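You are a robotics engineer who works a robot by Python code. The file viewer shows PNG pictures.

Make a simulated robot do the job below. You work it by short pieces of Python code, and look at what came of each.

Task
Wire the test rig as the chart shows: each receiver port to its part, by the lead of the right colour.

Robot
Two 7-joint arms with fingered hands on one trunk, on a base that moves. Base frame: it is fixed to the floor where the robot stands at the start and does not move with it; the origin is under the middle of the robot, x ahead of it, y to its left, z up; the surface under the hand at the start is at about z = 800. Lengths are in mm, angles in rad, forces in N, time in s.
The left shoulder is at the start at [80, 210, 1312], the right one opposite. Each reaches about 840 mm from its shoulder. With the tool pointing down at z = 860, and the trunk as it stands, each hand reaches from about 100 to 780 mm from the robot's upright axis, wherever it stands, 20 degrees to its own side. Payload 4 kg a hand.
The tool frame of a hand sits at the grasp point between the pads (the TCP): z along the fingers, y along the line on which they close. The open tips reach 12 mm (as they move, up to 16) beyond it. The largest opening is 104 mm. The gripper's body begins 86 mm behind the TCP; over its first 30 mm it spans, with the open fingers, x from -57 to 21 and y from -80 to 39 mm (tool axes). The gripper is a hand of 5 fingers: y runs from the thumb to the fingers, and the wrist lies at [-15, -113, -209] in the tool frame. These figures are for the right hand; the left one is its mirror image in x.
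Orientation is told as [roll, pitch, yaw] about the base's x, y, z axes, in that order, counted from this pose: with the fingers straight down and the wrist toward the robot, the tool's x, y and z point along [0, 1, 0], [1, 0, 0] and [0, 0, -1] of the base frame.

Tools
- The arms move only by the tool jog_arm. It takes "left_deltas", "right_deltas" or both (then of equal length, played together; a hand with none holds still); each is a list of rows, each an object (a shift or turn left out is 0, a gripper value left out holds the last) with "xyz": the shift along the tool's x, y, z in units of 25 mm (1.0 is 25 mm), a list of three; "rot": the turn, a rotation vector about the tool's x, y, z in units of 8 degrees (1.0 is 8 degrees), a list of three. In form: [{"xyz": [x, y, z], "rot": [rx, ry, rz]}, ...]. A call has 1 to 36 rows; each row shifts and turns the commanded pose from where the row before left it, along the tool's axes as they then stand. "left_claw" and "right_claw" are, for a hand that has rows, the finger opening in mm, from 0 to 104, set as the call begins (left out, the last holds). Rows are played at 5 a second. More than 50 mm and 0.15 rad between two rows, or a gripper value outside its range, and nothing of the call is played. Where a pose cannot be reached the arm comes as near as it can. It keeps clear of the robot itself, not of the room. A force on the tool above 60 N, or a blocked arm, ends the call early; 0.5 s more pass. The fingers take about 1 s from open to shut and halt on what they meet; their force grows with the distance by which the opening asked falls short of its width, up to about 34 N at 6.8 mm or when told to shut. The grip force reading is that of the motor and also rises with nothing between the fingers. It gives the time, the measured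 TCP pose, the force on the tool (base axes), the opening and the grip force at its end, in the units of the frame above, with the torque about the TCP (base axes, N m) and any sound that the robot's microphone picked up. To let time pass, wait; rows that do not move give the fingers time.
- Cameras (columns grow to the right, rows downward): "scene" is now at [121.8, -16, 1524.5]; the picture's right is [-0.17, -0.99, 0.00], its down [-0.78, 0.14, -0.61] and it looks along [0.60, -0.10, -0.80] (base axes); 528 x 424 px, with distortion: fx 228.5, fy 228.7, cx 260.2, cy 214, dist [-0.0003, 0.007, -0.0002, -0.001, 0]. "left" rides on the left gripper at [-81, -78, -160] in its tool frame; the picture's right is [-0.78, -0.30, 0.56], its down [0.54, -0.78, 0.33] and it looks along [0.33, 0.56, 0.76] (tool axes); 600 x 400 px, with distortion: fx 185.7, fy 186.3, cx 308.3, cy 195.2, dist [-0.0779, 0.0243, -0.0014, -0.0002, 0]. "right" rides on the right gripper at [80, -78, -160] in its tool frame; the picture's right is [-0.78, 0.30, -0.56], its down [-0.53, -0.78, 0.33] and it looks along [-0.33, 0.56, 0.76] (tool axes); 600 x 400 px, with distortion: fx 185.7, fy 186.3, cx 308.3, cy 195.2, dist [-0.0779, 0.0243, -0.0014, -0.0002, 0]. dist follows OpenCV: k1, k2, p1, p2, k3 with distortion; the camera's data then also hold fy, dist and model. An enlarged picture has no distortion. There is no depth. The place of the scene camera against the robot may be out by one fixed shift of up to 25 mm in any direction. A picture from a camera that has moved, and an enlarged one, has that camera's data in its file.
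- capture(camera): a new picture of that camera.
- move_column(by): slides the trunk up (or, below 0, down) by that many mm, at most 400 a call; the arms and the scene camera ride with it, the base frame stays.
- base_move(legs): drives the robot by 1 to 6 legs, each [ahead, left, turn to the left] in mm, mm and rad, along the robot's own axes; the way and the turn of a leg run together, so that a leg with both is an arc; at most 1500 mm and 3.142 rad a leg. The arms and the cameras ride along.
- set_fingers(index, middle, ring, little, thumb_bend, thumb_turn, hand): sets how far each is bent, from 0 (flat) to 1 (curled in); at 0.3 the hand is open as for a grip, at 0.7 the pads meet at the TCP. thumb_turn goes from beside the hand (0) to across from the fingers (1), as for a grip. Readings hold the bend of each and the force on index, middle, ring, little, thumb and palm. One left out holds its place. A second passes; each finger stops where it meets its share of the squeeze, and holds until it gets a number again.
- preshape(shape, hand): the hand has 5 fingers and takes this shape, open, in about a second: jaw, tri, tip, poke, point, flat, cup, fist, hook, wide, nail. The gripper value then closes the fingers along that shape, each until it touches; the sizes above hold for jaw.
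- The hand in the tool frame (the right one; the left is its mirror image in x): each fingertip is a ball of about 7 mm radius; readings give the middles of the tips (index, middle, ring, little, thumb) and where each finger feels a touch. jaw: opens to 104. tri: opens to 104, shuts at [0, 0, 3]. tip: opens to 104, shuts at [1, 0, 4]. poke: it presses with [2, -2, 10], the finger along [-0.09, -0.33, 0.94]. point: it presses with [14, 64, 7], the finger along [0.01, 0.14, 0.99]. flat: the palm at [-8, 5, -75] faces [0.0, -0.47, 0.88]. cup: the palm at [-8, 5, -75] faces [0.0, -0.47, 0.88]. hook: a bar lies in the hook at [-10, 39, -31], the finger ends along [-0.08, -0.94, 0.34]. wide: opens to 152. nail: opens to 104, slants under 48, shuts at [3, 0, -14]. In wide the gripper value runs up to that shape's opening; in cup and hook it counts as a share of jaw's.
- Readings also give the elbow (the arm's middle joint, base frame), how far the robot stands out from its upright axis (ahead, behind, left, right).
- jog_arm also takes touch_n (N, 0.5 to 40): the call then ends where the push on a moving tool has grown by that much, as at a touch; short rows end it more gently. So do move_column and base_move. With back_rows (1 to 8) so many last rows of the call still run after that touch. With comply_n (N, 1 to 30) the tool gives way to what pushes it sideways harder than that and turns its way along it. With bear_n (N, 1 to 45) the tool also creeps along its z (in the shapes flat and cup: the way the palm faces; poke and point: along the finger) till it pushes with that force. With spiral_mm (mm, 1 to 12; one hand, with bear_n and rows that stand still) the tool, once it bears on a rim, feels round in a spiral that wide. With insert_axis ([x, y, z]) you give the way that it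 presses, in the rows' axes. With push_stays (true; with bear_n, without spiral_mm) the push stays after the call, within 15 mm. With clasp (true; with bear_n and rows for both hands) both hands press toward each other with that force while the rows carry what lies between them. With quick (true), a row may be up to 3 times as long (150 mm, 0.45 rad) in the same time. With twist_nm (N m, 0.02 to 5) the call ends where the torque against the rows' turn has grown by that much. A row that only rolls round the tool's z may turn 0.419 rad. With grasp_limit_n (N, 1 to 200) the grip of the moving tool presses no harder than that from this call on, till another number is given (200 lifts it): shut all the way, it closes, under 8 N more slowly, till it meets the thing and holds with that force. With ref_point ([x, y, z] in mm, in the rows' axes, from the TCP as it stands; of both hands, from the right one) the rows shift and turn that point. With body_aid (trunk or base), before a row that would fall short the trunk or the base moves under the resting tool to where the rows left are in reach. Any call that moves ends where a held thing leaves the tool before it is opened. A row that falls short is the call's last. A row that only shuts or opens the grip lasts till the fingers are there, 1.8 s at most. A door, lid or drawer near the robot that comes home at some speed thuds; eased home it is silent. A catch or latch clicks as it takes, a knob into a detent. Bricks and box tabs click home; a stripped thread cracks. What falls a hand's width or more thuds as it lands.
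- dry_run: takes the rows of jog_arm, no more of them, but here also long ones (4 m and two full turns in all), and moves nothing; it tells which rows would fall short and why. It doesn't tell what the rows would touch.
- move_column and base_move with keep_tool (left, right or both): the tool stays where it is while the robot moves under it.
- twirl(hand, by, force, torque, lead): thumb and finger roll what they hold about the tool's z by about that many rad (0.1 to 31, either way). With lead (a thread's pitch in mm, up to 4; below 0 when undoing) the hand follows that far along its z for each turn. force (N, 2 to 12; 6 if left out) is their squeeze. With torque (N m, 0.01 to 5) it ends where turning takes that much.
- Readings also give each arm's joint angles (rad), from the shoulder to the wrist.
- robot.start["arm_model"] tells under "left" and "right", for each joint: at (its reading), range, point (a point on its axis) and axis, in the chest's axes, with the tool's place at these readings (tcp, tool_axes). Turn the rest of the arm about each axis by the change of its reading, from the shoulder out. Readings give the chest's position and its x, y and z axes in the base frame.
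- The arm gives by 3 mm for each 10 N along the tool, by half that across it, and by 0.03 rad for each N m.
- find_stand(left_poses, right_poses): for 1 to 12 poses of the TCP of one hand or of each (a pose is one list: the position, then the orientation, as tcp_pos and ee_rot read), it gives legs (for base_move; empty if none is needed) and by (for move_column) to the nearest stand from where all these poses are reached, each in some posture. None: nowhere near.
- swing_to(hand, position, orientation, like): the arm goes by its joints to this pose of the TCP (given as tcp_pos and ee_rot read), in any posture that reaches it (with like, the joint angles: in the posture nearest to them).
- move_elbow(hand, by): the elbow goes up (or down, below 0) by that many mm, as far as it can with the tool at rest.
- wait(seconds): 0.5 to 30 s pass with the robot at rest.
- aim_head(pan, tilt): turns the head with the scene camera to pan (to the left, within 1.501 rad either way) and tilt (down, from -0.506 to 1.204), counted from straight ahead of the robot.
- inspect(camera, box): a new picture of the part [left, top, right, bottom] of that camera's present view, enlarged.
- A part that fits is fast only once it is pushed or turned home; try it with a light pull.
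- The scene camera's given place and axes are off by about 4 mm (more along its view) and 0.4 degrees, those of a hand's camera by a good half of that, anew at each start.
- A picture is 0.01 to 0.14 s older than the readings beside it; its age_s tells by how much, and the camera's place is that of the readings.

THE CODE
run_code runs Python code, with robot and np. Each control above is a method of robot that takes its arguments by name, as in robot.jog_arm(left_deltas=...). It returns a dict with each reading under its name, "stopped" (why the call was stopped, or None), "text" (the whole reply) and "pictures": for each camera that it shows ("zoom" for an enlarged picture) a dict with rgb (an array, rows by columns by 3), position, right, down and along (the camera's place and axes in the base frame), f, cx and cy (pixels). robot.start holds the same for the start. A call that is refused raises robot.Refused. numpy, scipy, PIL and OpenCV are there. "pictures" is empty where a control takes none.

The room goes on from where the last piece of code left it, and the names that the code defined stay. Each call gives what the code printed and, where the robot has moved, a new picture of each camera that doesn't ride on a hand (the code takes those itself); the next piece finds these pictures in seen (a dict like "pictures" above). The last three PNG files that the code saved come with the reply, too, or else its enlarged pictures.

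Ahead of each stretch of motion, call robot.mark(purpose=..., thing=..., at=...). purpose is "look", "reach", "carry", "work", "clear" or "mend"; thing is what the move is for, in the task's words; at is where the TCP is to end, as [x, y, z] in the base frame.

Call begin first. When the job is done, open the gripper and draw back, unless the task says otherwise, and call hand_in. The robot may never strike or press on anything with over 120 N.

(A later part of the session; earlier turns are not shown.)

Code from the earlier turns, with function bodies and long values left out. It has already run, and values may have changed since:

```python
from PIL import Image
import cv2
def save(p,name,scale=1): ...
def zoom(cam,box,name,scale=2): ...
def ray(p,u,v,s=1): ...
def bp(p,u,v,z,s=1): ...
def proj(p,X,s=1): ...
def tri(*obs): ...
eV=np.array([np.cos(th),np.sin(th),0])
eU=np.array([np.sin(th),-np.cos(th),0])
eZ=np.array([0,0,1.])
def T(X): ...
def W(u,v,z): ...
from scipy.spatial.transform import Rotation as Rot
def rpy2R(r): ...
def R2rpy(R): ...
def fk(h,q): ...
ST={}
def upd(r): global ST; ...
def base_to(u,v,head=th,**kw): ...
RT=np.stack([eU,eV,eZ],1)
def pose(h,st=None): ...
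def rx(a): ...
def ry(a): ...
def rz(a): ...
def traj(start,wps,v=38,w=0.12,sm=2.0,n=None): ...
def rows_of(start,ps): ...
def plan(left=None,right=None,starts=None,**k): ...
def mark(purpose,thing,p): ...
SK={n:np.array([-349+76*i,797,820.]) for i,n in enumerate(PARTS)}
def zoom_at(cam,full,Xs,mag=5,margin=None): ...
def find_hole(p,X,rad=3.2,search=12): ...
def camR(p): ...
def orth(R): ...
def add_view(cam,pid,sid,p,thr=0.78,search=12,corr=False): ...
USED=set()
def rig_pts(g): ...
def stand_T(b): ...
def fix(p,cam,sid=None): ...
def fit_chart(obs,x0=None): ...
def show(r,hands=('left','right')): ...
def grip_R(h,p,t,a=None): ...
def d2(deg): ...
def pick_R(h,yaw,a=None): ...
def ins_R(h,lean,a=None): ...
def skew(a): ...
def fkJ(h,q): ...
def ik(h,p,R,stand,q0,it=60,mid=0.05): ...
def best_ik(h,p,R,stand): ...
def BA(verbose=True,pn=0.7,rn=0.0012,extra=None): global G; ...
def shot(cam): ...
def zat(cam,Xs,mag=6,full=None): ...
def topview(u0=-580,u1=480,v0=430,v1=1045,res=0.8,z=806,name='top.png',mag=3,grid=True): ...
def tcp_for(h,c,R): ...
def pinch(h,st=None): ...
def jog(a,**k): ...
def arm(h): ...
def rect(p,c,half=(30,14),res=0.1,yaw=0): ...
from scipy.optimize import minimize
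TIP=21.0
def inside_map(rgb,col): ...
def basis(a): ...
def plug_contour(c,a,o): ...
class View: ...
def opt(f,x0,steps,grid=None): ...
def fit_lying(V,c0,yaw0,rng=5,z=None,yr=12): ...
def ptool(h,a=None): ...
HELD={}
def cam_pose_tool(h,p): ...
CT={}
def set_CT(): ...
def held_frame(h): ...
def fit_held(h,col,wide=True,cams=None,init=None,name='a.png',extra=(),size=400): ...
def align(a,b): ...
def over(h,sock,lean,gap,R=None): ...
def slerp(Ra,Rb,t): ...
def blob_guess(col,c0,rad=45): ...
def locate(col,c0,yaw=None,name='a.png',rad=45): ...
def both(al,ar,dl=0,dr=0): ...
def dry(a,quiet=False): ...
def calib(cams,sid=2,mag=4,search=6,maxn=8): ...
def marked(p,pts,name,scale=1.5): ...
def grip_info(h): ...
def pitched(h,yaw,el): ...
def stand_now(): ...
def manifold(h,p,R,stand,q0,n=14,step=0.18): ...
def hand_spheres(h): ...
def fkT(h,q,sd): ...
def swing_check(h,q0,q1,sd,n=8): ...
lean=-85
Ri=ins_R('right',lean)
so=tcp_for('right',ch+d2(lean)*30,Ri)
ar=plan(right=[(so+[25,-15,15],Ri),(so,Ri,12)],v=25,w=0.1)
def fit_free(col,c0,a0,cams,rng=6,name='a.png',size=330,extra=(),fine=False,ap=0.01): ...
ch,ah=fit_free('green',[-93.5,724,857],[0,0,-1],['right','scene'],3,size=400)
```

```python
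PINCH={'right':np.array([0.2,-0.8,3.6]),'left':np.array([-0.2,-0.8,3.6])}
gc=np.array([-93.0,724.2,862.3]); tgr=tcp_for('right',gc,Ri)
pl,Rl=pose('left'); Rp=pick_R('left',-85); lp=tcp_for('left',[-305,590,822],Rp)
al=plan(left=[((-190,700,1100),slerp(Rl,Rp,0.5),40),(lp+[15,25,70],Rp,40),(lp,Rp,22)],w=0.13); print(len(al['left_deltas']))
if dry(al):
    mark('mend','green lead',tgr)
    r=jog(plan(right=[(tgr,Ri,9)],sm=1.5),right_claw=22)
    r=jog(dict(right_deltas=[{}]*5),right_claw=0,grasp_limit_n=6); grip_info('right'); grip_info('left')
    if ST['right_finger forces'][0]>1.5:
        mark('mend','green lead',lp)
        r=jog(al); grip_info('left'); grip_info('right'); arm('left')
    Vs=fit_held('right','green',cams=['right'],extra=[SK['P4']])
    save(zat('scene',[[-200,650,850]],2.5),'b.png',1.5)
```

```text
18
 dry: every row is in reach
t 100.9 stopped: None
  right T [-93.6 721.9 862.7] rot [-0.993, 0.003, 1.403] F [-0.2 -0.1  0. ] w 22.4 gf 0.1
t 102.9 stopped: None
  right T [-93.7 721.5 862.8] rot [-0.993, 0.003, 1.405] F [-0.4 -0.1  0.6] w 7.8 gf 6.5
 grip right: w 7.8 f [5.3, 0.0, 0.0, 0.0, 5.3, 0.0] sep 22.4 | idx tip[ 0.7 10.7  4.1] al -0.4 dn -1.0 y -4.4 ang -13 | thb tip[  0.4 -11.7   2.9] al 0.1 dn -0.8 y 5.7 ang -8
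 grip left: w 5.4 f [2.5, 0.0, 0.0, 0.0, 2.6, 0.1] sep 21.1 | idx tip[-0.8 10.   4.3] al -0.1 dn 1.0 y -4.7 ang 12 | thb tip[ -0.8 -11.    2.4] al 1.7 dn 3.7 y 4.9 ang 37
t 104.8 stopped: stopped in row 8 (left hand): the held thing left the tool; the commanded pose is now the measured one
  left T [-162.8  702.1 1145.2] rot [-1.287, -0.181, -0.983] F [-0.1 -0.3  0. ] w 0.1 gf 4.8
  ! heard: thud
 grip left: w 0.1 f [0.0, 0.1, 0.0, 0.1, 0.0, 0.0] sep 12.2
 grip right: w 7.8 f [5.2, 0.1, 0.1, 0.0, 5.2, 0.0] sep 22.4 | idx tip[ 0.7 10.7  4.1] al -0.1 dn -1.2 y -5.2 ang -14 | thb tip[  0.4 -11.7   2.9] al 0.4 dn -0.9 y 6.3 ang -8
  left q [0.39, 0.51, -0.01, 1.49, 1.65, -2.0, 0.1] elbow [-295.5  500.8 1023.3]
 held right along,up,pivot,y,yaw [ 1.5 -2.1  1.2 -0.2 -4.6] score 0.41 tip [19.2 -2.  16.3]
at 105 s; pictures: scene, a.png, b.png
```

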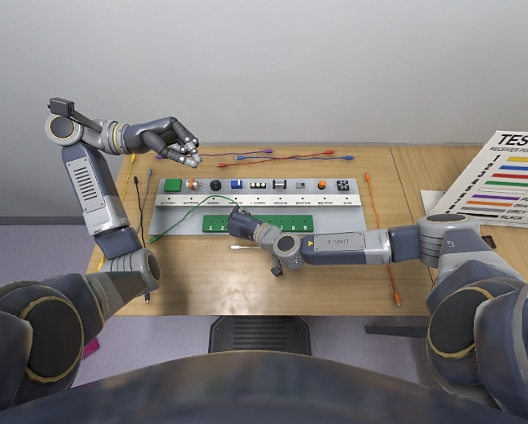

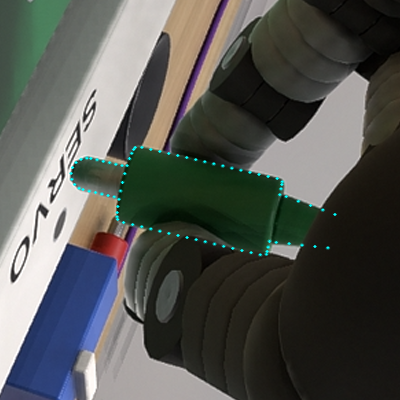

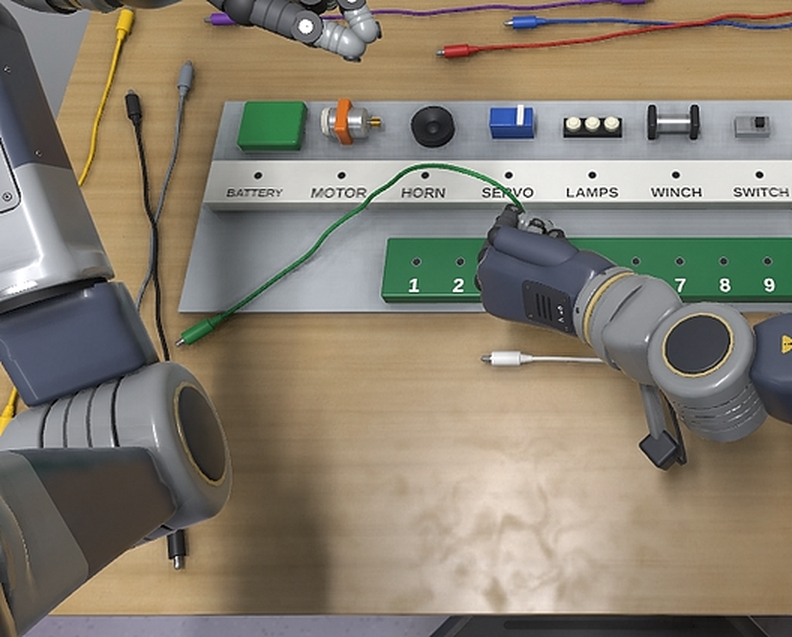

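```python
def touch_centre(h):
    tc=ST[h+'_touch']; tp=np.array(ST[h+'_fingertips']); m=(tp[0]+tp[4])/2; cm=(np.array(tc[0])+np.array(tc[4]))/2; a0,up=held_frame(h)
    return m+up*((cm-m)@up)*2.0
h='right'; a0,up=held_frame(h); c=touch_centre(h)+1.5*a0; at=a0+np.radians(-3)*np.array([0,1,0]); at/=np.linalg.norm(at)
HELD[h].update(c=c,a=at); print(c,c+TIP*at)
tg,Rn=over(h,'P4',lean,4.5)
pl,Rl=pose('left'); Ro=pick_R('left',0)
al=plan(left=[((-340,790,920),Ro)],w=0.14,v=42); ar=plan(right=[(tg+[0,0,8],Rn,6),(tg,Rn,4)]); ab=both(al,ar); print(len(ab['left_deltas']))
def pin_check(h,sock,cams,col=None,name='a.png',size=400,wide=False):
    """fit the held plug in several views, each tied to the socket where it is visible"""
    H=HELD[h]; col=col or H['col']; p,Rm=pose(h); c0=p+Rm@H['c']; a0=Rm@H['a']; S=SK[sock]; Vs=[]
    for cm in cams:
        z=zat(cm,[(c0+TIP*a0+S)/2+[0,0,6]],5 if cm==h else 6); f=find_hole(z,S,search=4) if cm!=h else None
        if f and f[2]>0.7:
            z['position']=z['position']-f[3]*eU-f[4]*eV; print('  ',cm,'socket off %.1f %.1f (%.2f)'%(f[3],f[4],f[2]))
        Vs.append(View(z,col))
    return Vs,c0,a0
mark('carry','green lead to port 4',tg)
if dry(ab):
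    r=jog(ab,left_claw=24); grip_info(h)
    Vs,c0,a0=pin_check(h,'P4',['right','left'])
    Image.fromarray(np.hstack([V.overlay(c0+10*a0-10*a0,a0,550,32,[SK['P4']]) for V in Vs])).save('a.png')
```

```text
[ 3.  -0.5  2.6] [20.5 -1.6 14. ]
10
 dry: every row is in reach
t 108.1 stopped: None
  left T [-340.   788.8  918.9] rot [-0.579, 0.005, -0.252] F [-0.7  0.7  0. ] w 21.6 gf 0.0
  right T [-83.2 713.2 850.6] rot [-0.998, -0.051, 1.396] F [ 0.1 -0.1  0.7] w 7.8 gf 5.7
 grip right: w 7.8 f [5.2, 0.1, 0.0, 0.1, 5.2, 0.0] sep 22.4 | idx tip[ 0.7 10.7  4.1] al -0.3 dn -0.6 y -4.3 ang -8 | thb tip[  0.4 -11.7   2.9] al -0.3 dn -1.1 y 5.7 ang -11
at 108 s; pictures: scene, a.png
```

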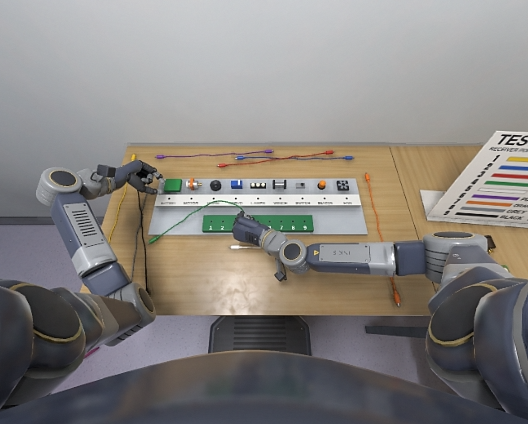

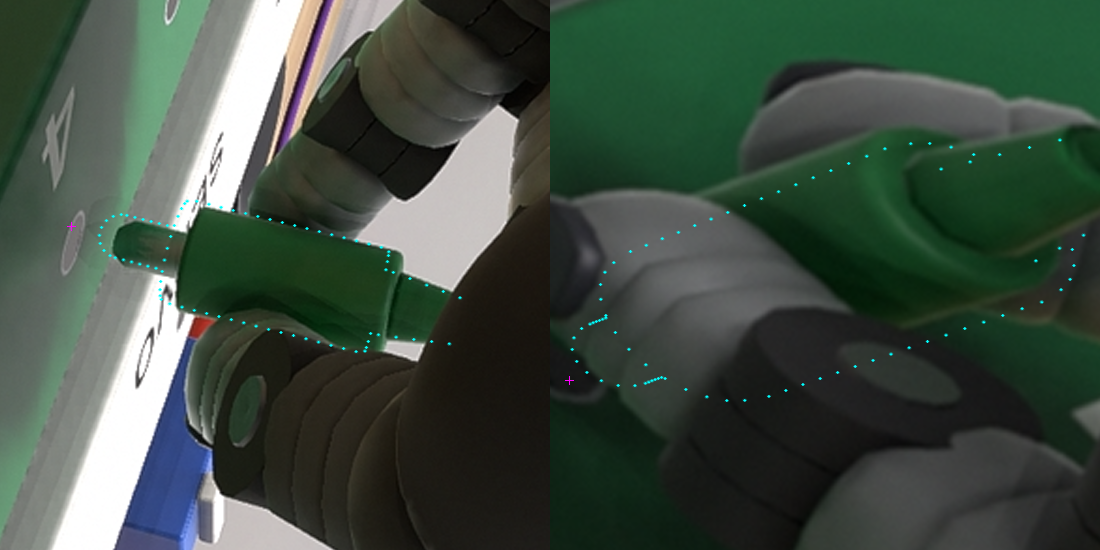

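```python
def ring_shift(z,S,rng=3.5):
    V=View(z,'black'); d=S-V.o; ppm=z['f']/np.linalg.norm(d); d/=np.linalg.norm(d); e1=np.cross(d,eZ); e1/=np.linalg.norm(e1); e2=np.cross(e1,d)
    ph=np.linspace(0,2*np.pi,40,endpoint=False); C=np.stack([np.cos(ph),np.sin(ph),0*ph],1); M=V.maps(max(0.8,0.12*ppm))[...,:3]
    sn=max(abs(d[2]),0.15); wdt=np.maximum(0.9,0.42*np.abs(C@e2/np.linalg.norm(e2[:2]))/sn)
    rr=[np.maximum(3.4-wdt,0.5),3.4+0*wdt,3.4+wdt]
    def f(x):
        I=[V.samp(M,V.pr(S+x[0]*e1+x[1]*e2+r_[:,None]*C)) for r_ in rr]
        g=lambda a,b:(lambda e:e/(e+30))(np.maximum((a-b).sum(1),0)/1.7)
        return np.mean(g(I[1],I[0])*0.6+0.4*np.maximum(g(I[1],I[2]),g(I[2],I[0])))
    g=np.arange(-rng,rng+.01,0.3); sc,x=max((f((a,b)),(a,b)) for a in g for b in g)
    s=minimize(lambda y:-f(y),x,method='Nelder-Mead',options=dict(initial_simplex=np.vstack([x,x+0.15*np.eye(2)]),xatol=.01))
    return s.x[0]*e1+s.x[1]*e2,-s.fun,s.x
def ring_pts(S): ph=np.linspace(0,2*np.pi,14,endpoint=False); return [S+3.4*np.array([np.cos(a),np.sin(a),0]) for a in ph]
def ov(V,c,a,S,size=450,half=30):
    mid=c+9*a; uv0=V.pr(mid[None])[0]; k=size/(2*half*np.linalg.norm(V.pr(np.array([mid+np.cross(mid-V.o,eZ)/np.linalg.norm(np.cross(mid-V.o,eZ))]))[0]-uv0)); M=np.array([[k,0,size/2-k*uv0[0]],[0,k,size/2-k*uv0[1]]])
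    im=cv2.warpAffine(V.rgb,M,(size,size),flags=cv2.INTER_CUBIC); g=np.clip(110/max(im.mean(),1),1,2.2); im=np.clip(im*g,0,255).astype(np.uint8)
    for X,colr in((plug_contour(c,a,V.o)[0],(0,255,255)),(np.array(ring_pts(S)),(255,0,255))):
        for q in V.pr(X): cv2.circle(im,tuple(int(round(x*16)) for x in M@np.r_[q,1]),14,colr,-1,cv2.LINE_AA,4)
    return im
def aim(h,sock,others=(),name='a.png',wide=False,size=450,tie=True):
    H=HELD[h]; col=H['col']; p,Rm=pose(h); c0=p+Rm@H['c']; a0=Rm@H['a']; S=SK[sock]; Vs=[]
    for cm in (h,)+tuple(others):
        full=shot(cm); z=zat(cm,[c0+10*a0],5 if cm!='scene' else 6,full)
        if cm==h: cand=[(sock,z)] if tie else []
        else:
            near=sorted([n for n in SK if n not in USED and n!=sock],key=lambda n:np.linalg.norm(SK[n]-S))[:5]; cand=[(n,zat(cm,[SK[n]],5,full)) for n in near]
        ds=[]
        for n,zz in cand:
            d,sc,x=ring_shift(zz,SK[n]); 
            if sc>(0.25 if cm==h else 0.45): ds.append(d)
            if cm==h: print('  hole in',cm,'shift',x,'score %.2f'%sc)
        if ds: d=np.median(ds,0); z['position']=z['position']-W(*d)
        if cm!=h: print('  ',cm,'tied by',len(ds),np.round(d,1) if ds else '')
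        Vs.append(View(z,col))
    at,up=held_frame(h); U=Rm@up; Y=Rm[:,1]
    def pa(x): a=a0+np.radians(x[3])*U+np.radians(x[4])*Y; a/=np.linalg.norm(a); return c0+x[0]*a0+x[1]*U+x[2]*Y,a
    def f(x,mm):
        c,a=pa(x); return sum(V.score(c,a,mm) for V in Vs)-0.012*x[1]**2-0.001*(x[2]**2+x[0]**2)-0.0006*x[3]**2-0.0006*x[4]**2
    g=np.arange(-4.5,4.6,1.5)
    x,sc=opt(f,np.zeros(5),[1,1,1,3,3],[g,[0],g,[-15,0,15] if wide else [0],[-5,0,5]])
    s=minimize(lambda y:-f(y,0.25),x,method='Nelder-Mead',options=dict(initial_simplex=np.vstack([x,x+np.diag([.4,.6,.4,3,1.5])]),maxfev=600,xatol=.02,fatol=1e-5)); x=s.x
    c,a=pa(x); tip=c+TIP*a
    print('  fit along,up,y,pivot,yaw',x,'score %.2f'%-s.fun,'| tip - socket',tip-S,'tilt u,v deg',np.degrees(a[:2]))
    Image.fromarray(np.hstack([ov(V,c,a,S,size) for V in Vs])).save(name); return c,a
cw,aw=aim('right','P4',['left'])
```

```text
hole in right shift [1.8 0.7] score 0.32
   left tied by 4 [0.2 1.9 0.3]
  fit along,up,y,pivot,yaw [-1.   0.6  1.5 -0.7 -0.7] score 0.54 | tip - socket [-1.8  0.1  4.4] tilt u,v deg [0.7 0.9]
at 108 s; pictures: a.png
```

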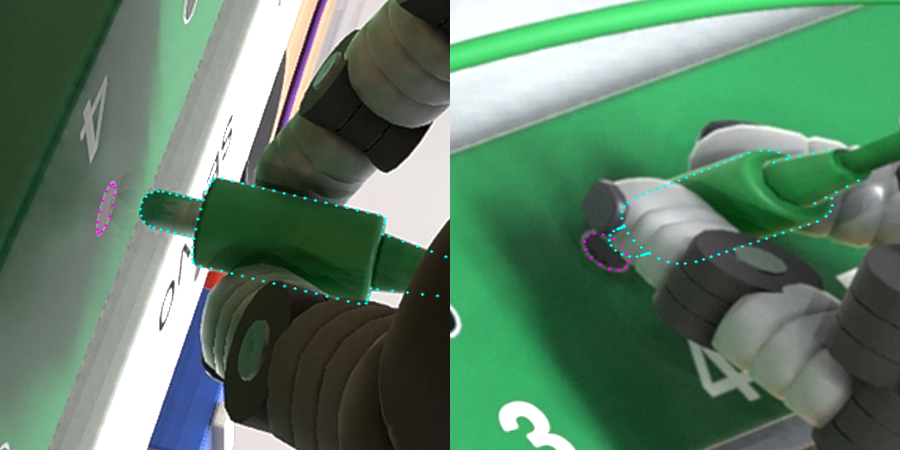

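```python
def rel(h,steps,v=2.0,R=None):
    """rows for relative shifts (table frame), from the commanded pose"""
    p,Rm=pose(h); w_=[]; q=p.copy()
    for s in steps:
        q=q+np.array(s[0],float); w_.append((q.copy(),Rm if R is None else R,s[1]))
    return plan(**{h:w_},sm=1)
mark('work','green lead into port 4',pose(h)[0]+[1.8,0,-13.4]); z0=pose(h)[0][2]
r=jog(rel(h,[((1.8,-0.1,-1.5),2),((0,0,-8),1.5)]),touch_n=3); grip_info(h); print('down',z0-pose(h)[0][2])
def look(h,sock,others=(),name='a.png',size=400):
    H=HELD[h]; p,Rm=pose(h); c0=p+Rm@H['c']; a0=Rm@H['a']
    Image.fromarray(np.hstack([ov(View(zat(cm,[c0+10*a0],5),H['col']),c0,a0,SK[sock],size) for cm in (h,)+tuple(others)])).save(name)
look(h,'P4',['left'])
```

```text
t 110.4 stopped: stopped in row 8 (right hand): the force on the tool changed by as much as was asked; the commanded pose now lies on the row's line, as far along as the tool got
  right T [-81.2 713.8 843.9] rot [-0.995, -0.05, 1.4] F [-0.5  0.8  1.7] w 7.9 gf 5.9
 grip right: w 7.9 f [5.8, 0.1, 0.0, 0.1, 5.2, 0.0] sep 22.4 | idx tip[ 0.7 10.7  4.1] al -0.1 dn -0.7 y -4.7 ang -8 | thb tip[  0.4 -11.7   2.9] al -0.7 dn -0.3 y 5.7 ang -3
down 6.7000000000000455
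at 110 s; pictures: scene, a.png
```

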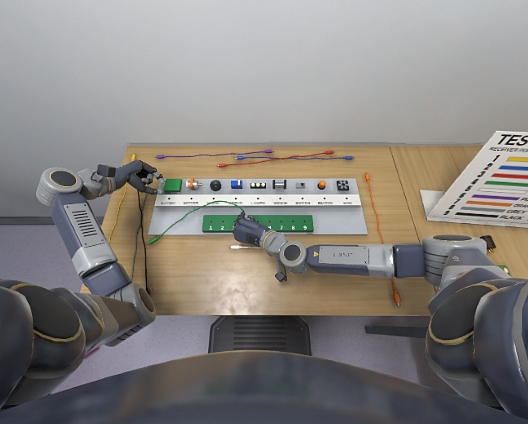

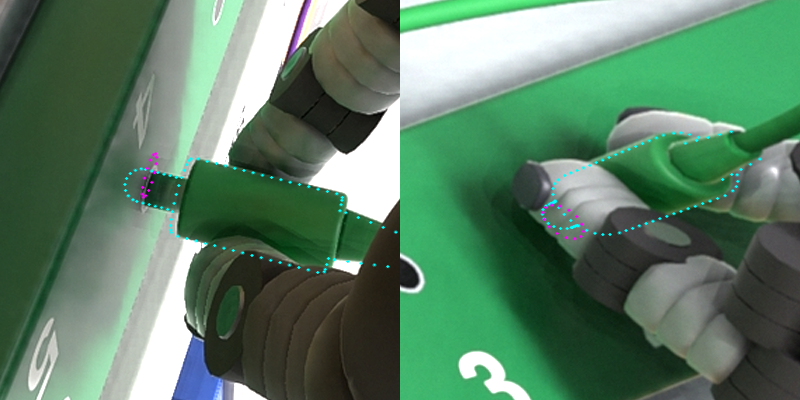

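```python
r=jog(dict(right_deltas=[{}]*3),right_claw=0,grasp_limit_n=14); grip_info(h); z0=pose(h)[0][2]
r=jog(rel(h,[((0,0,-9),1.2)]),touch_n=11); grip_info(h); print('down',z0-pose(h)[0][2],r['right_torque'])
look(h,'P4',['left'])
```

```text
t 112.0 stopped: None
  right T [-80.8 714.  843.6] rot [-0.995, -0.05, 1.4] F [-1.7 -1.5  1.1] w 8.4 gf 14.4
 grip right: w 8.4 f [13.8, 0.0, 0.0, 0.0, 12.9, 0.0] sep 21.0 | idx tip[2.  9.9 3.4] al -0.8 dn -0.7 y -4.5 ang -9 | thb tip[ -2.  -10.7   2.2] al 0.3 dn -1.3 y 4.8 ang -15
t 113.9 stopped: None
  right T [-80.8 712.5 837.8] rot [-0.999, -0.055, 1.397] F [-1.5 -1.4  6.1] w 8.7 gf 13.9
 grip right: w 8.7 f [14.1, 0.0, 0.0, 0.0, 12.7, 0.0] sep 21.8 | idx tip[ 0.8 11.2  4.8] al -0.7 dn -1.2 y -3.6 ang -19 | thb tip[-4.3 -9.8  1.7] al 0.8 dn -1.2 y 5.0 ang -14
down 5.800000000000068 [0.03, 0.01, -0.01]
at 114 s; pictures: scene, a.png
```

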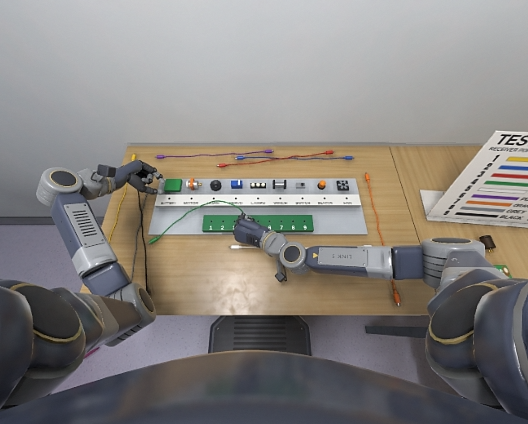

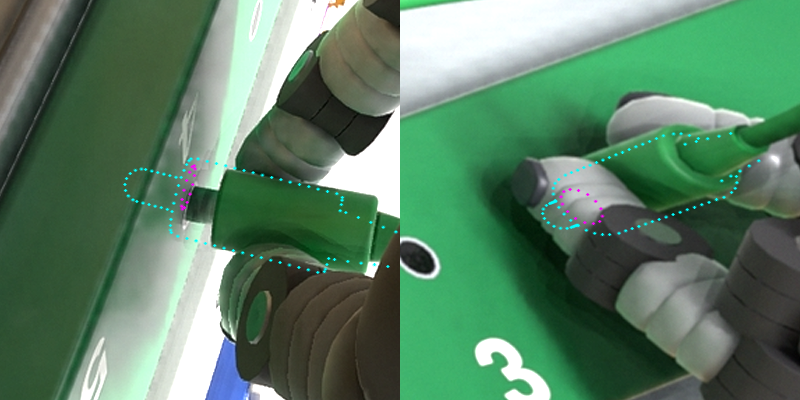

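```python
r=robot.wait(seconds=1.0); show(r,['right']); grip_info(h); print(r['right_torque'])
z=zat('right',[SK['P4']+[0,0,8]],6); im=np.clip(z['rgb']*1.6,0,255).astype(np.uint8); Image.fromarray(im).resize((1200,792),Image.LANCZOS).save('a.png')
```

```text
t 115.0 stopped: None
  right T [-80.8 712.5 837.7] rot [-0.999, -0.055, 1.397] F [-1.  -2.   6.5] w 8.7 gf 13.9
 grip right: w 8.7 f [14.1, 0.0, 0.1, 0.1, 12.7, 0.1] sep 21.8 | idx tip[ 0.8 11.2  4.8] al -0.8 dn -2.1 y -4.3 ang -26 | thb tip[-4.3 -9.8  1.7] al 0.8 dn -1.3 y 4.9 ang -14
[0.04, 0.04, 0.0]
at 115 s; pictures: scene, a.png
```

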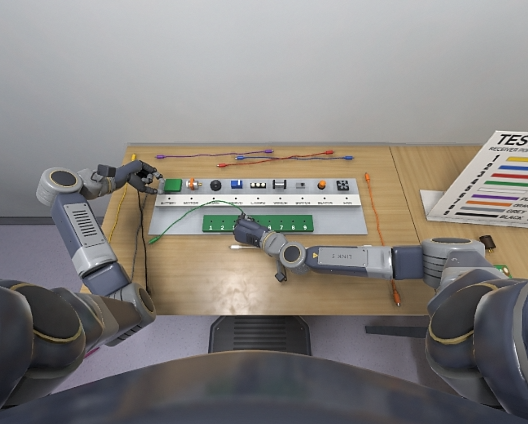

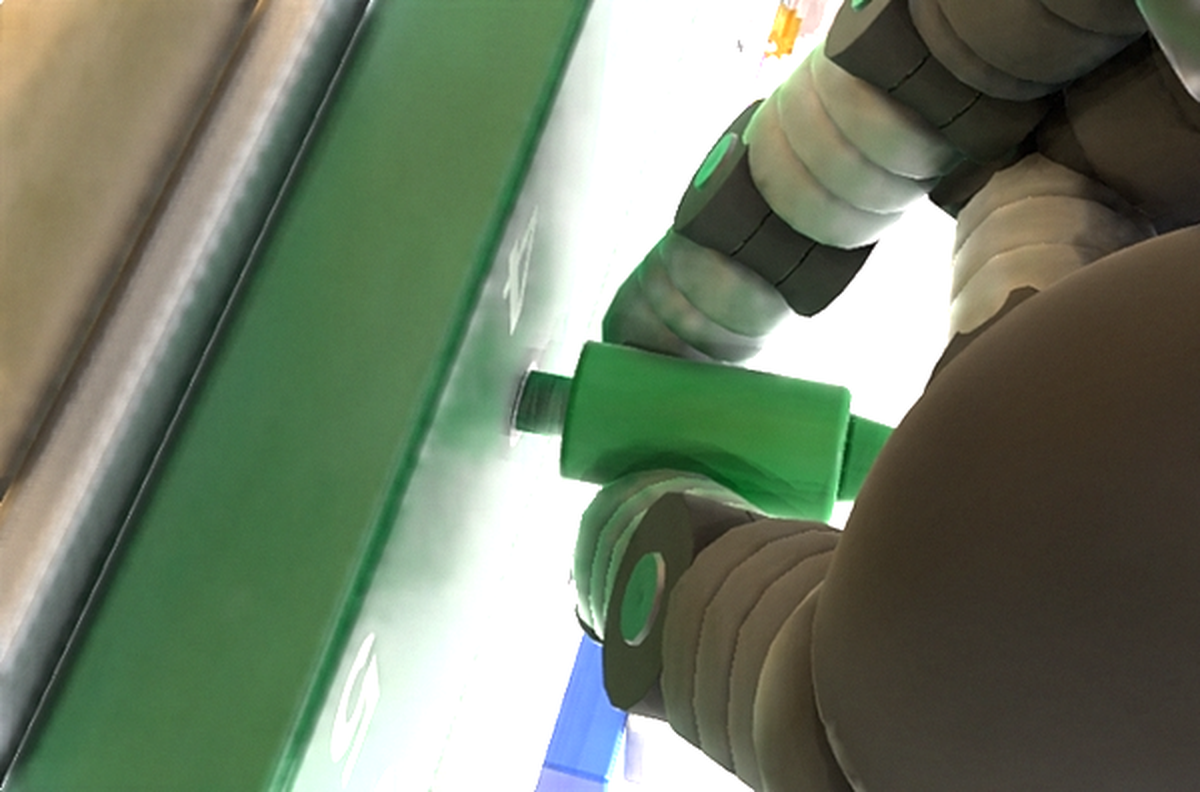

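```python
def about(h,P,Rw,shift=(0,0,0),st=None):
    p,Rm=st or pose(h); return P+Rw@(p-P)+np.array(shift,float),Rw@Rm
P=SK['P4']+[0,0,-2]
r=jog(plan(right=[about(h,P,ry(5.0),(-0.4,-1.2,0))+(1.0,)],w=0.02,sm=1)); grip_info(h); print(r['right_torque'])
def close_look(h,sock,name='a.png',size=(750,495)):
    z=zat(h,[SK[sock]+[0,0,10]],6); g=np.clip(110/z['rgb'].mean(),1,1.8); Image.fromarray(np.clip(z['rgb']*g,0,255).astype(np.uint8)).resize(size,Image.LANCZOS).save(name)
close_look(h,'P4')
```

```text
t 116.5 stopped: None
  right T [-80.4 711.6 836.9] rot [-1.01, -0.141, 1.398] F [-0.5 -1.1  6.8] w 8.3 gf 13.8
 grip right: w 8.3 f [13.4, 0.0, 0.0, 0.1, 12.5, 0.0] sep 20.3 | idx tip[1.  9.8 4.8] al -0.7 dn -2.0 y -1.9 ang -47 | thb tip[ -2.6 -10.    2.4] al -1.0 dn -1.6 y 5.2 ang -18
[0.02, 0.0, 0.01]
at 116 s; pictures: scene, a.png
```

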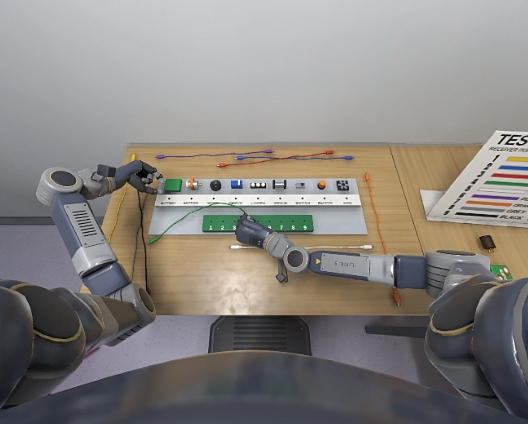

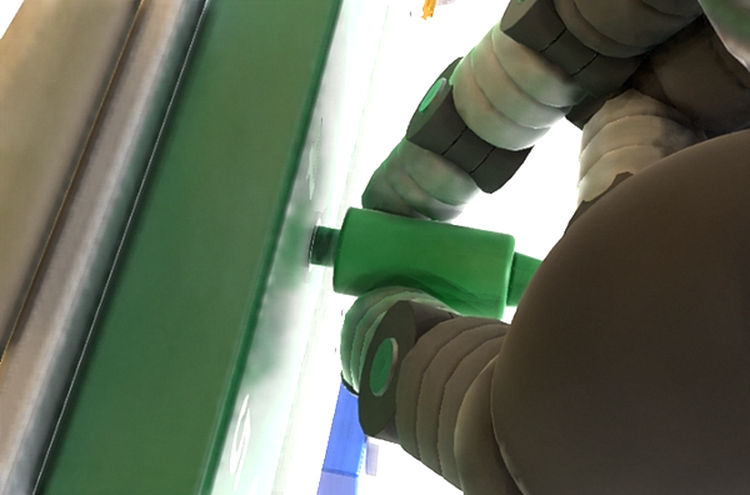

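```python
R1_=RT.T@rpy2R([-0.995,-0.05,1.4]); pc=np.array([-81,711.8,843.9])+R1_@PINCH[h]; print(pc,SK['P4'])
pn=np.array([pc[0],pc[1],SK['P4'][2]+3.5+24+6.0]); p,Rm=pose(h)
mark('work','green lead into port 4',tcp_for(h,pn,Ri))
a=plan(right=[(p+[0,0,2],Rm,2),(tcp_for(h,pn,Ri),Ri,7)],sm=1); a['right_deltas']=[{}]*2+a['right_deltas']
r=jog(a,right_claw=20); close_look(h,'P4','a.png',(600,396))
r=jog(dict(right_deltas=[{}]*5),right_claw=0,grasp_limit_n=8); grip_info(h); close_look(h,'P4','b.png',(600,396))
```

```text
[-80.6 714.8 841.7] [-82.4 713.3 822.4]
t 120.1 stopped: None
  right T [-80.3 711.2 857.6] rot [-0.991, 0.005, 1.401] F [ 0.6 -0.4 -0.8] w 17.6 gf 0.0
t 122.2 stopped: None
  right T [-80.3 711.5 857.8] rot [-0.993, 0.005, 1.401] F [-1.9  1.8  2.7] w 4.8 gf 7.7
 grip right: w 4.8 f [7.6, 0.0, 0.0, 0.1, 6.1, 0.0] sep 19.0 | idx tip[0.7 8.5 4.5] al 1.7 dn -1.8 y -3.4 ang -28 | thb tip[  0.  -10.4   2.8] al 2.0 dn -0.8 y 5.2 ang -9
at 122 s; pictures: scene, a.png, b.png
```

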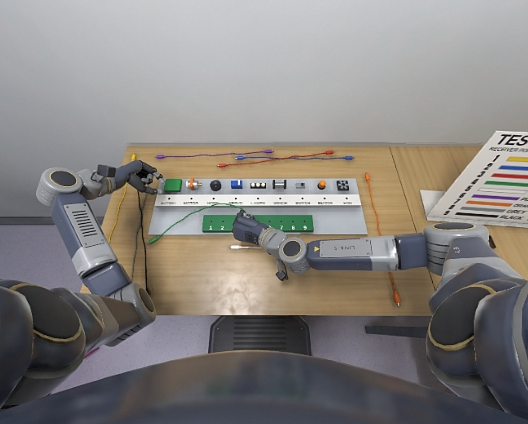

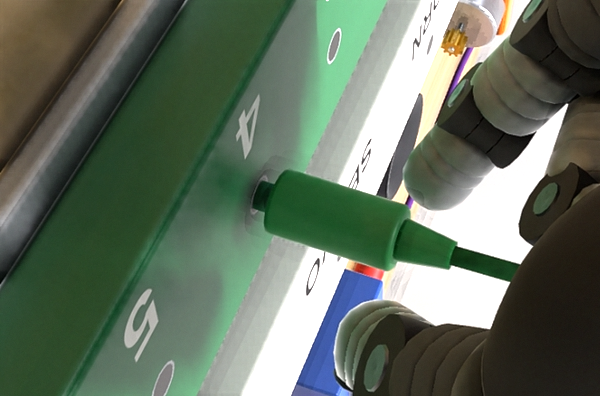

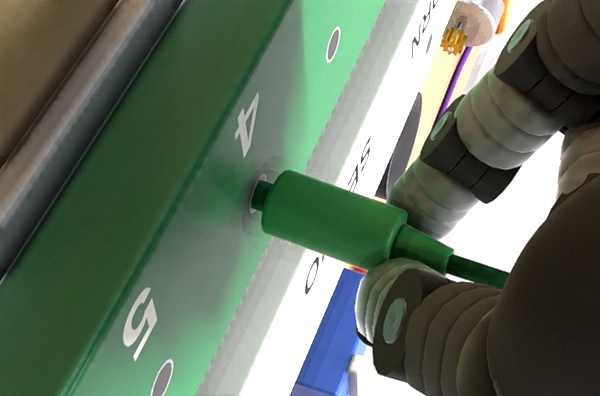

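```python
z0=pose(h)[0][2]
r=jog(rel(h,[((-1.3,0.5,-1),1.5),((0,0,-7),1.3)]),touch_n=14); grip_info(h); print('down',z0-pose(h)[0][2])
close_look(h,'P4','a.png',(750,495))
```

```text
t 124.0 stopped: None
  right T [-80.3 714.  851.9] rot [-0.994, 0.006, 1.402] F [-0.6  0.7  9.1] w 3.9 gf 8.2
  ! heard: snap
 grip right: w 3.9 f [8.0, 0.0, 0.1, 0.1, 9.4, 0.0] sep 19.2 | idx tip[0.7 8.5 4.5] al -0.0 dn -1.9 y -3.5 ang -28 | thb tip[ -2.1 -10.5   3.2] al 3.3 dn -2.7 y 3.6 ang -37
down 5.899999999999977
at 124 s; pictures: scene, a.png
```

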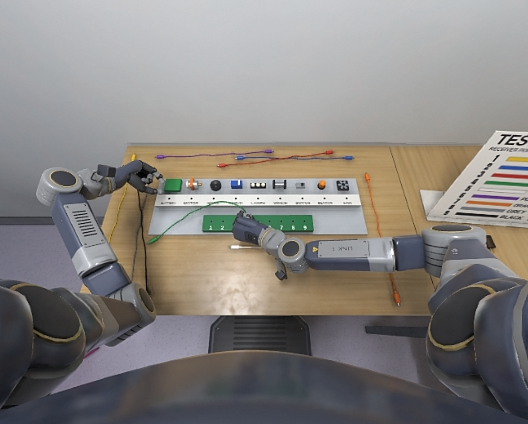

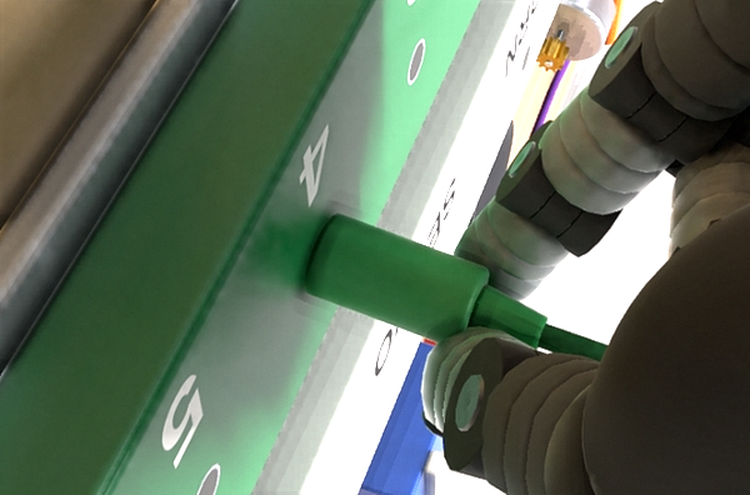

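```python
USED.add('P4')
def release_rows(h,back=45,upz=25):
    p,Rm=pose(h); l=-Rm[:,2].copy(); l[2]=0; l/=np.linalg.norm(l)
    a=plan(**{h:[(p+[0,0,2.5],Rm,2.5),(p+[0,0,3]+l*2,Rm,2),(p+l*back+[0,0,upz],Rm,15)]},sm=1); return a,(p+l*back+[0,0,upz],Rm)
cg,yg=locate('green',(-380,655))
a,e=release_rows(h); mark('clear','green lead',e[0])
r=jog(a,right_claw=22)
save(zat('scene',[[-200,720,850]],3),'b.png',1.5); arm('left')
```

```text
green at [-379.3  655.   806.8] yaw 214.4 score 0.43
t 126.3 stopped: None
  right T [-76.9 668.4 873. ] rot [-0.988, 0.005, 1.402] F [-0.3  0.3 -0.4] w 24.3 gf 0.0
  left q [0.81, 0.32, -0.22, 1.47, 0.84, -1.45, -0.34] elbow [-306.5  432.9 1006.9]
at 126 s; pictures: scene, a.png, b.png
```

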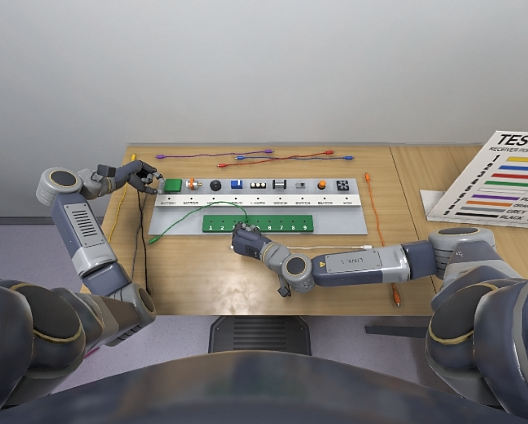

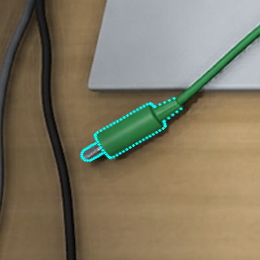

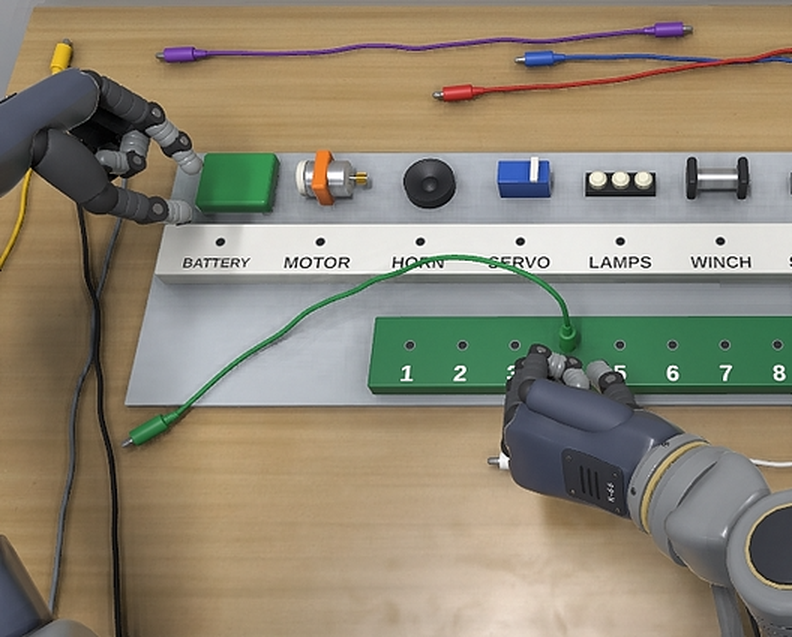

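```python
h='right'; R=pick_R(h,yg); tg=tcp_for(h,cg+[0,0,22],R); pr,Rr=pose(h); pl,Rl=pose('left')
ar=plan(right=[((-200,600,900),slerp(Rr,R,0.6)),(tg+[15,-10,35],R),(tg,R,16)],w=0.13)
al=plan(left=[((-500,800,1010),Rl,30)])
ab=both(al,ar); mark('reach','green lead',tg)
if dry(ab):
    r=jog(ab,right_claw=20); arm('right'); arm('left')
    V=View(zat(h,[cg],5),'green'); c2,y2,sc=fit_lying(V,cg,yg,3.4); print(c2,y2,sc,pinch(h))
    Image.fromarray(V.overlay(c2,d2(y2),400,45)).save('a.png')
```

```text
dry: every row is in reach
t 131.0 stopped: None
  left T [-500.1  801.1 1009.7] rot [-0.58, 0.005, -0.25] F [ 0.5 -0.2  0.1] w 21.6 gf 0.1
  right T [-379.4  654.6  833.3] rot [0.579, 0.002, 0.343] F [0.5 0.7 0.1] w 17.7 gf 0.1
  right q [-0.6, 0.74, -1.0, 0.76, 0.59, -0.45, 0.89] elbow [  73.9  554.8 1069.1]
  left q [0.95, 0.8, -0.12, 1.06, 0.92, -1.69, -0.46] elbow [-414.2  496.4 1075.3]
[-381.3  652.7  806.8] 214.49103581602137 0.3157110860617112 [-380.7  652.7  830.4]
at 131 s; pictures: scene, a.png
```

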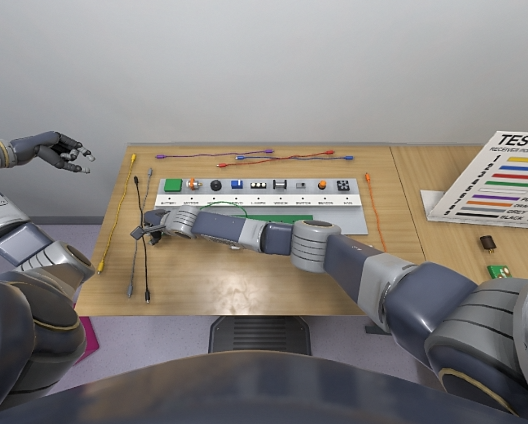

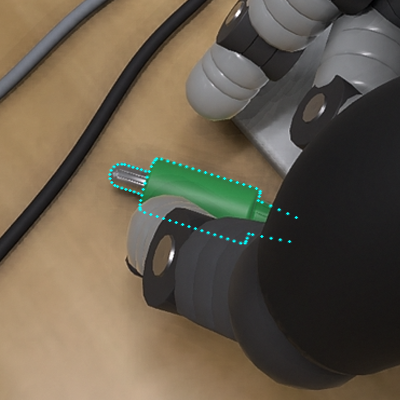

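```python
YB=1.4
_fix0=fix
def fix(p,cam,sid=None):
    q=_fix0(p,cam,sid)
    if cam in CT: q['position']=q['position']+camR(q)@(CT[cam][0].T@np.array([0,YB,0]))
    return q
for h_ in CT: CT[h_]=(CT[h_][0],CT[h_][1]+[0,YB,0])
def do_pick(h,c,yaw,thing,zs=800.5,rear=2.0,lim=5,side=0):
    R=pick_R(h,yaw); g=np.array(c,float)-rear*d2(yaw)+side*R[:,1]; g[2]=zs+11.2
    mark('reach',thing,tcp_for(h,g,R))
    r=robot.jog_arm(**plan(**{h:[(tcp_for(h,g+[0,0,7],R),R,8),(tcp_for(h,g,R),R,4)]},sm=1),touch_n=8); upd(r)
    if r['stopped']: show(r,[h]); grip_info(h); return False
    dn=(pose(h)[1].T@-eZ).tolist()
    r=robot.jog_arm(**{h+'_deltas':[{}]*2},bear_n=3,insert_axis=dn); upd(r); print(' on table: pinch',pinch(h),'F',T(r[h+'_ft_force']),r[h+'_finger forces'])
    if pinch(h)[2]>zs+11.3 or max(r[h+'_finger forces'][1:4])>0.6: grip_info(h); return False
    r=robot.jog_arm(**{h+'_deltas':[{}]*6,h+'_claw':0},grasp_limit_n=lim,bear_n=3,insert_axis=dn); upd(r); grip_info(h)
    return r[h+'_finger forces'][0]>2
def nominal_held(h,col,rear=2.0):
    a0,up=held_frame(h); HELD[h]=dict(c=PINCH[h]-3.7*up+rear*a0,a=a0,col=col)
c=c2+YB*pose(h)[1][:,1]; nominal_held(h,'green')
R=pick_R(h,y2); tg,Rn=over(h,'WINCH',-90,6); p0=tcp_for(h,np.r_[c[:2],809.5],R)
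def carry_path(p0,R): return [(p0+[0,0,12],R,6),((-320,700,890),slerp(R,Rn,0.15),30),((-150,830,960),slerp(R,Rn,0.6),34),((10,850,925),slerp(R,Rn,0.95),30),(tg+[0,0,18],Rn,22),(tg,Rn,9)]
if dry(plan(right=[(p0,R)]+carry_path(p0,R),w=0.11)) and do_pick(h,c,y2,'green lead',side=-1.5):
    mark('carry','green lead to WINCH',tg); a=plan(right=carry_path(*pose(h)),w=0.11); print(len(a['right_deltas']))
    r=jog(a); grip_info(h); arm(h)
    if ST[h+'_finger forces'][0]>1:
        HELD[h]['c']=touch_centre(h)+2*ptool(h); cw,aw=aim(h,'WINCH',[],wide=False)
    save(zat('scene',[[-20,780,850]],3),'b.png',1.5)
```

```text
dry: every row is in reach
 on table: pinch [-378.9  653.5  811.2] F [-0.1 -1.4  4.7] [3.6, 0.0, 0.0, 0.0, 0.0, 0.0]
 grip right: w 6.4 f [4.9, 0.1, 0.1, 0.0, 6.3, 0.0] sep 20.8 | idx tip[ 1.2 10.2  4.2] al -0.4 dn 1.2 y -4.1 ang 17 | thb tip[  0.7 -10.5   2.7] al 0.6 dn 3.9 y 3.2 ang 51
26
t 141.4 stopped: None
  right T [ 31.7 790.8 853.8] rot [-0.996, 0.0, 1.312] F [ 0.6 -0.  -0.6] w 4.4 gf 3.2
 grip right: w 4.4 f [3.1, 0.0, 0.0, 0.0, 2.9, 0.0] sep 22.0 | idx tip[ 1.  11.4  4.7] al 0.2 dn 1.4 y -5.1 ang 16 | thb tip[  0.7 -10.5   2.7] al 0.9 dn 2.5 y 4.3 ang 30
  right q [1.23, 0.67, -2.15, 1.56, -0.04, -0.12, -0.55] elbow [ 359.8  430.2 1070.9]
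  hole in right shift [1.7 1.2] score 0.61
  fit along,up,y,pivot,yaw [ 1.6 -0.2 -0.2  1.5 -1.3] score 0.33 | tip - socket [ 0.4 -2.3  4.1] tilt u,v deg [ 1.3 -1.4]
at 141 s; pictures: scene, a.png, b.png
```

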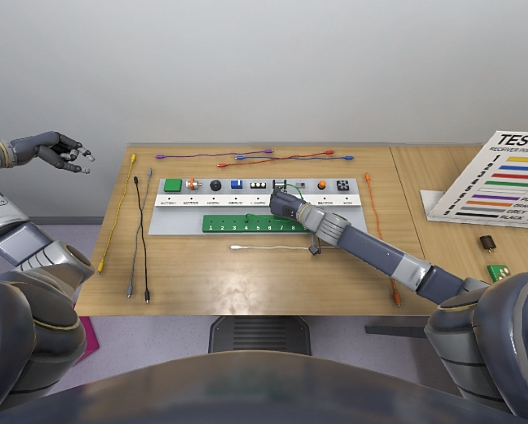

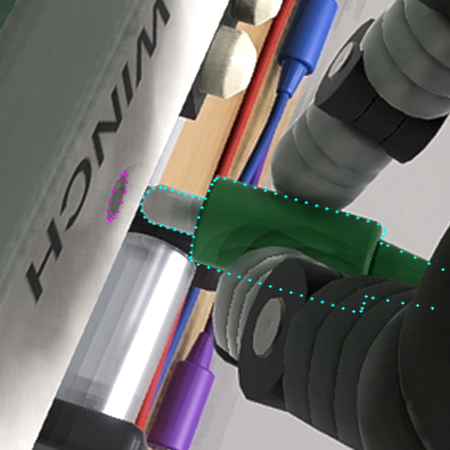

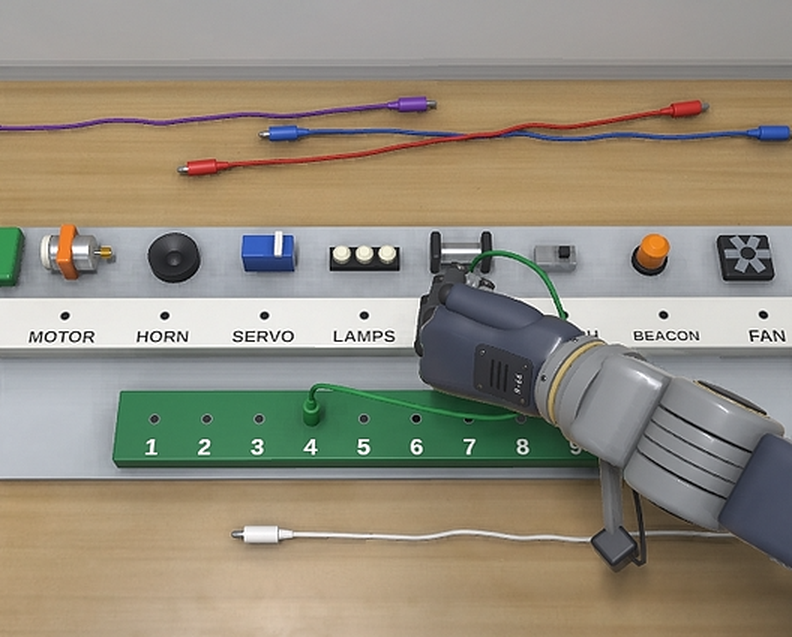

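```python
def set_held(h,c,a):
    p,Rm=pose(h); HELD[h]['c']=Rm.T@(c-p); HELD[h]['a']=Rm.T@a
def depth_look(h,sock,name='a.png',size=450):
    """how deep the pin is, from the hand camera; the hole is looked for round the pin"""
    H=HELD[h]; p,Rm=pose(h); c0=p+Rm@H['c']; a0=Rm@H['a']; z=zat(h,[c0+10*a0],5); z['position']=z['position']-W(*H.get('tie',np.zeros(3))); V=View(z,H['col']); Y=Rm[:,1]
    def pa(x): a=a0+np.radians(x[2])*Y; a/=np.linalg.norm(a); return c0+x[0]*a0+x[1]*Y,a
    g=np.arange(-6,3.1,1.5); x,sc=opt(lambda x,mm:V.score(*pa(x),mm),[0,0,0],[1,1,3],[g,[-1.5,0,1.5],[-5,0,5]])
    c,a=pa(x); tip=c+TIP*a; print('  slid %.1f, lean %.1f deg, tip - socket'%(x[0],x[2]),tip-SK[sock],'score %.2f'%sc)
    Image.fromarray(ov(V,c,a,SK[sock],size,26)).save(name); return c,a
set_held(h,cw,aw); d=SK['WINCH']-(cw+TIP*aw); z0=pose(h)[0][2]
HELD[h]['tie']=ring_shift(zat(h,[cw+10*aw],5),SK['WINCH'])[0]
mark('work','green lead into WINCH',pose(h)[0]+d+[0,0,-9])
r=jog(rel(h,[((d[0],d[1]*0.9,-1.5),2.5),((0,0,d[2]+1.5-7),1.5)]),touch_n=3.5); grip_info(h); print('down',z0-pose(h)[0][2])
c3,a3=depth_look(h,'WINCH')
```

```text
t 143.8 stopped: stopped in row 9 (right hand): the force on the tool changed by as much as was asked; the commanded pose now lies on the row's line, as far along as the tool got
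  right T [ 30.5 793.1 844.9] rot [-0.996, 0.0, 1.312] F [-0.2 -0.3  2. ] w 7.6 gf 4.1
 grip right: w 7.6 f [3.8, 0.0, 0.0, 0.0, 4.5, 0.0] sep 22.1 | idx tip[ 0.8 10.3  4.8] al -0.4 dn 0.3 y -5.7 ang 3 | thb tip[  1.5 -11.7   3. ] al -0.0 dn 2.4 y 5.9 ang 22
down 8.899999999999977
  slid -2.2, lean -1.3 deg, tip - socket [ 0.8  0.  -2.6] score 0.30
at 144 s; pictures: scene, a.png
```

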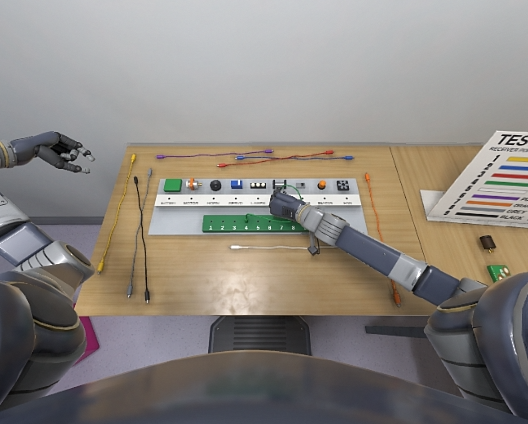

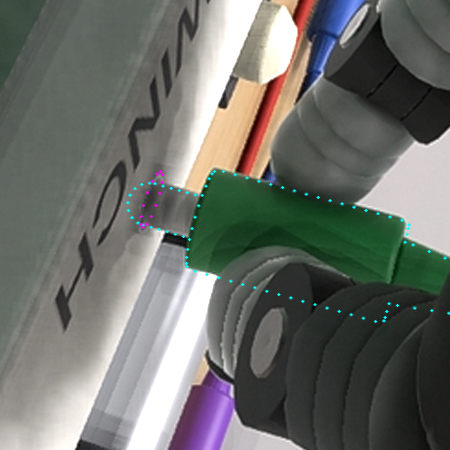

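```python
def push_rows(h,sock,depth,tilt=4.0,v=2.0):
    p,Rm=pose(h); t=-Rm[:,1]; t[2]=0; t/=np.linalg.norm(t); ax=np.cross(eZ,t)
    pc=pinch(h); e=about(h,pc,Rot.from_rotvec(ax*np.radians(tilt)).as_matrix(),(0,0,-depth))
    return plan(**{h:[e+(v,)]},sm=1)
r=jog({h+'_deltas':[{}]*2},**{h+'_claw':0},grasp_limit_n=16); grip_info(h); z0=pose(h)[0][2]
r=jog(push_rows(h,'WINCH',11.5),touch_n=14); grip_info(h); print('down',z0-pose(h)[0][2])
close_look(h,'WINCH','a.png',(600,396))
```

```text
t 144.6 stopped: None
  right T [ 30.1 792.9 844.9] rot [-0.996, 0.0, 1.312] F [ 0.  -0.5  2.3] w 6.7 gf 6.9
 grip right: w 6.7 f [6.8, 0.0, 0.0, 0.0, 6.8, 0.0] sep 20.3 | idx tip[2.5 9.4 3.5] al -0.8 dn 2.9 y -4.8 ang 31 | thb tip[  0.6 -10.8   3. ] al 0.4 dn 2.7 y 4.9 ang 29
t 146.5 stopped: None
  right T [ 30.5 789.9 836.3] rot [-1.001, -0.065, 1.315] F [ 2.3 -7.9  5.8] w 3.6 gf 12.3
 grip right: w 3.6 f [0.0, 0.0, 0.1, 0.1, 13.1, 0.0] sep 10.8 | thb tip[-3.7 -5.4  1.3] al 2.4 dn 3.7 y 2.9 ang 52
down 8.600000000000023
at 146 s; pictures: scene, a.png
```

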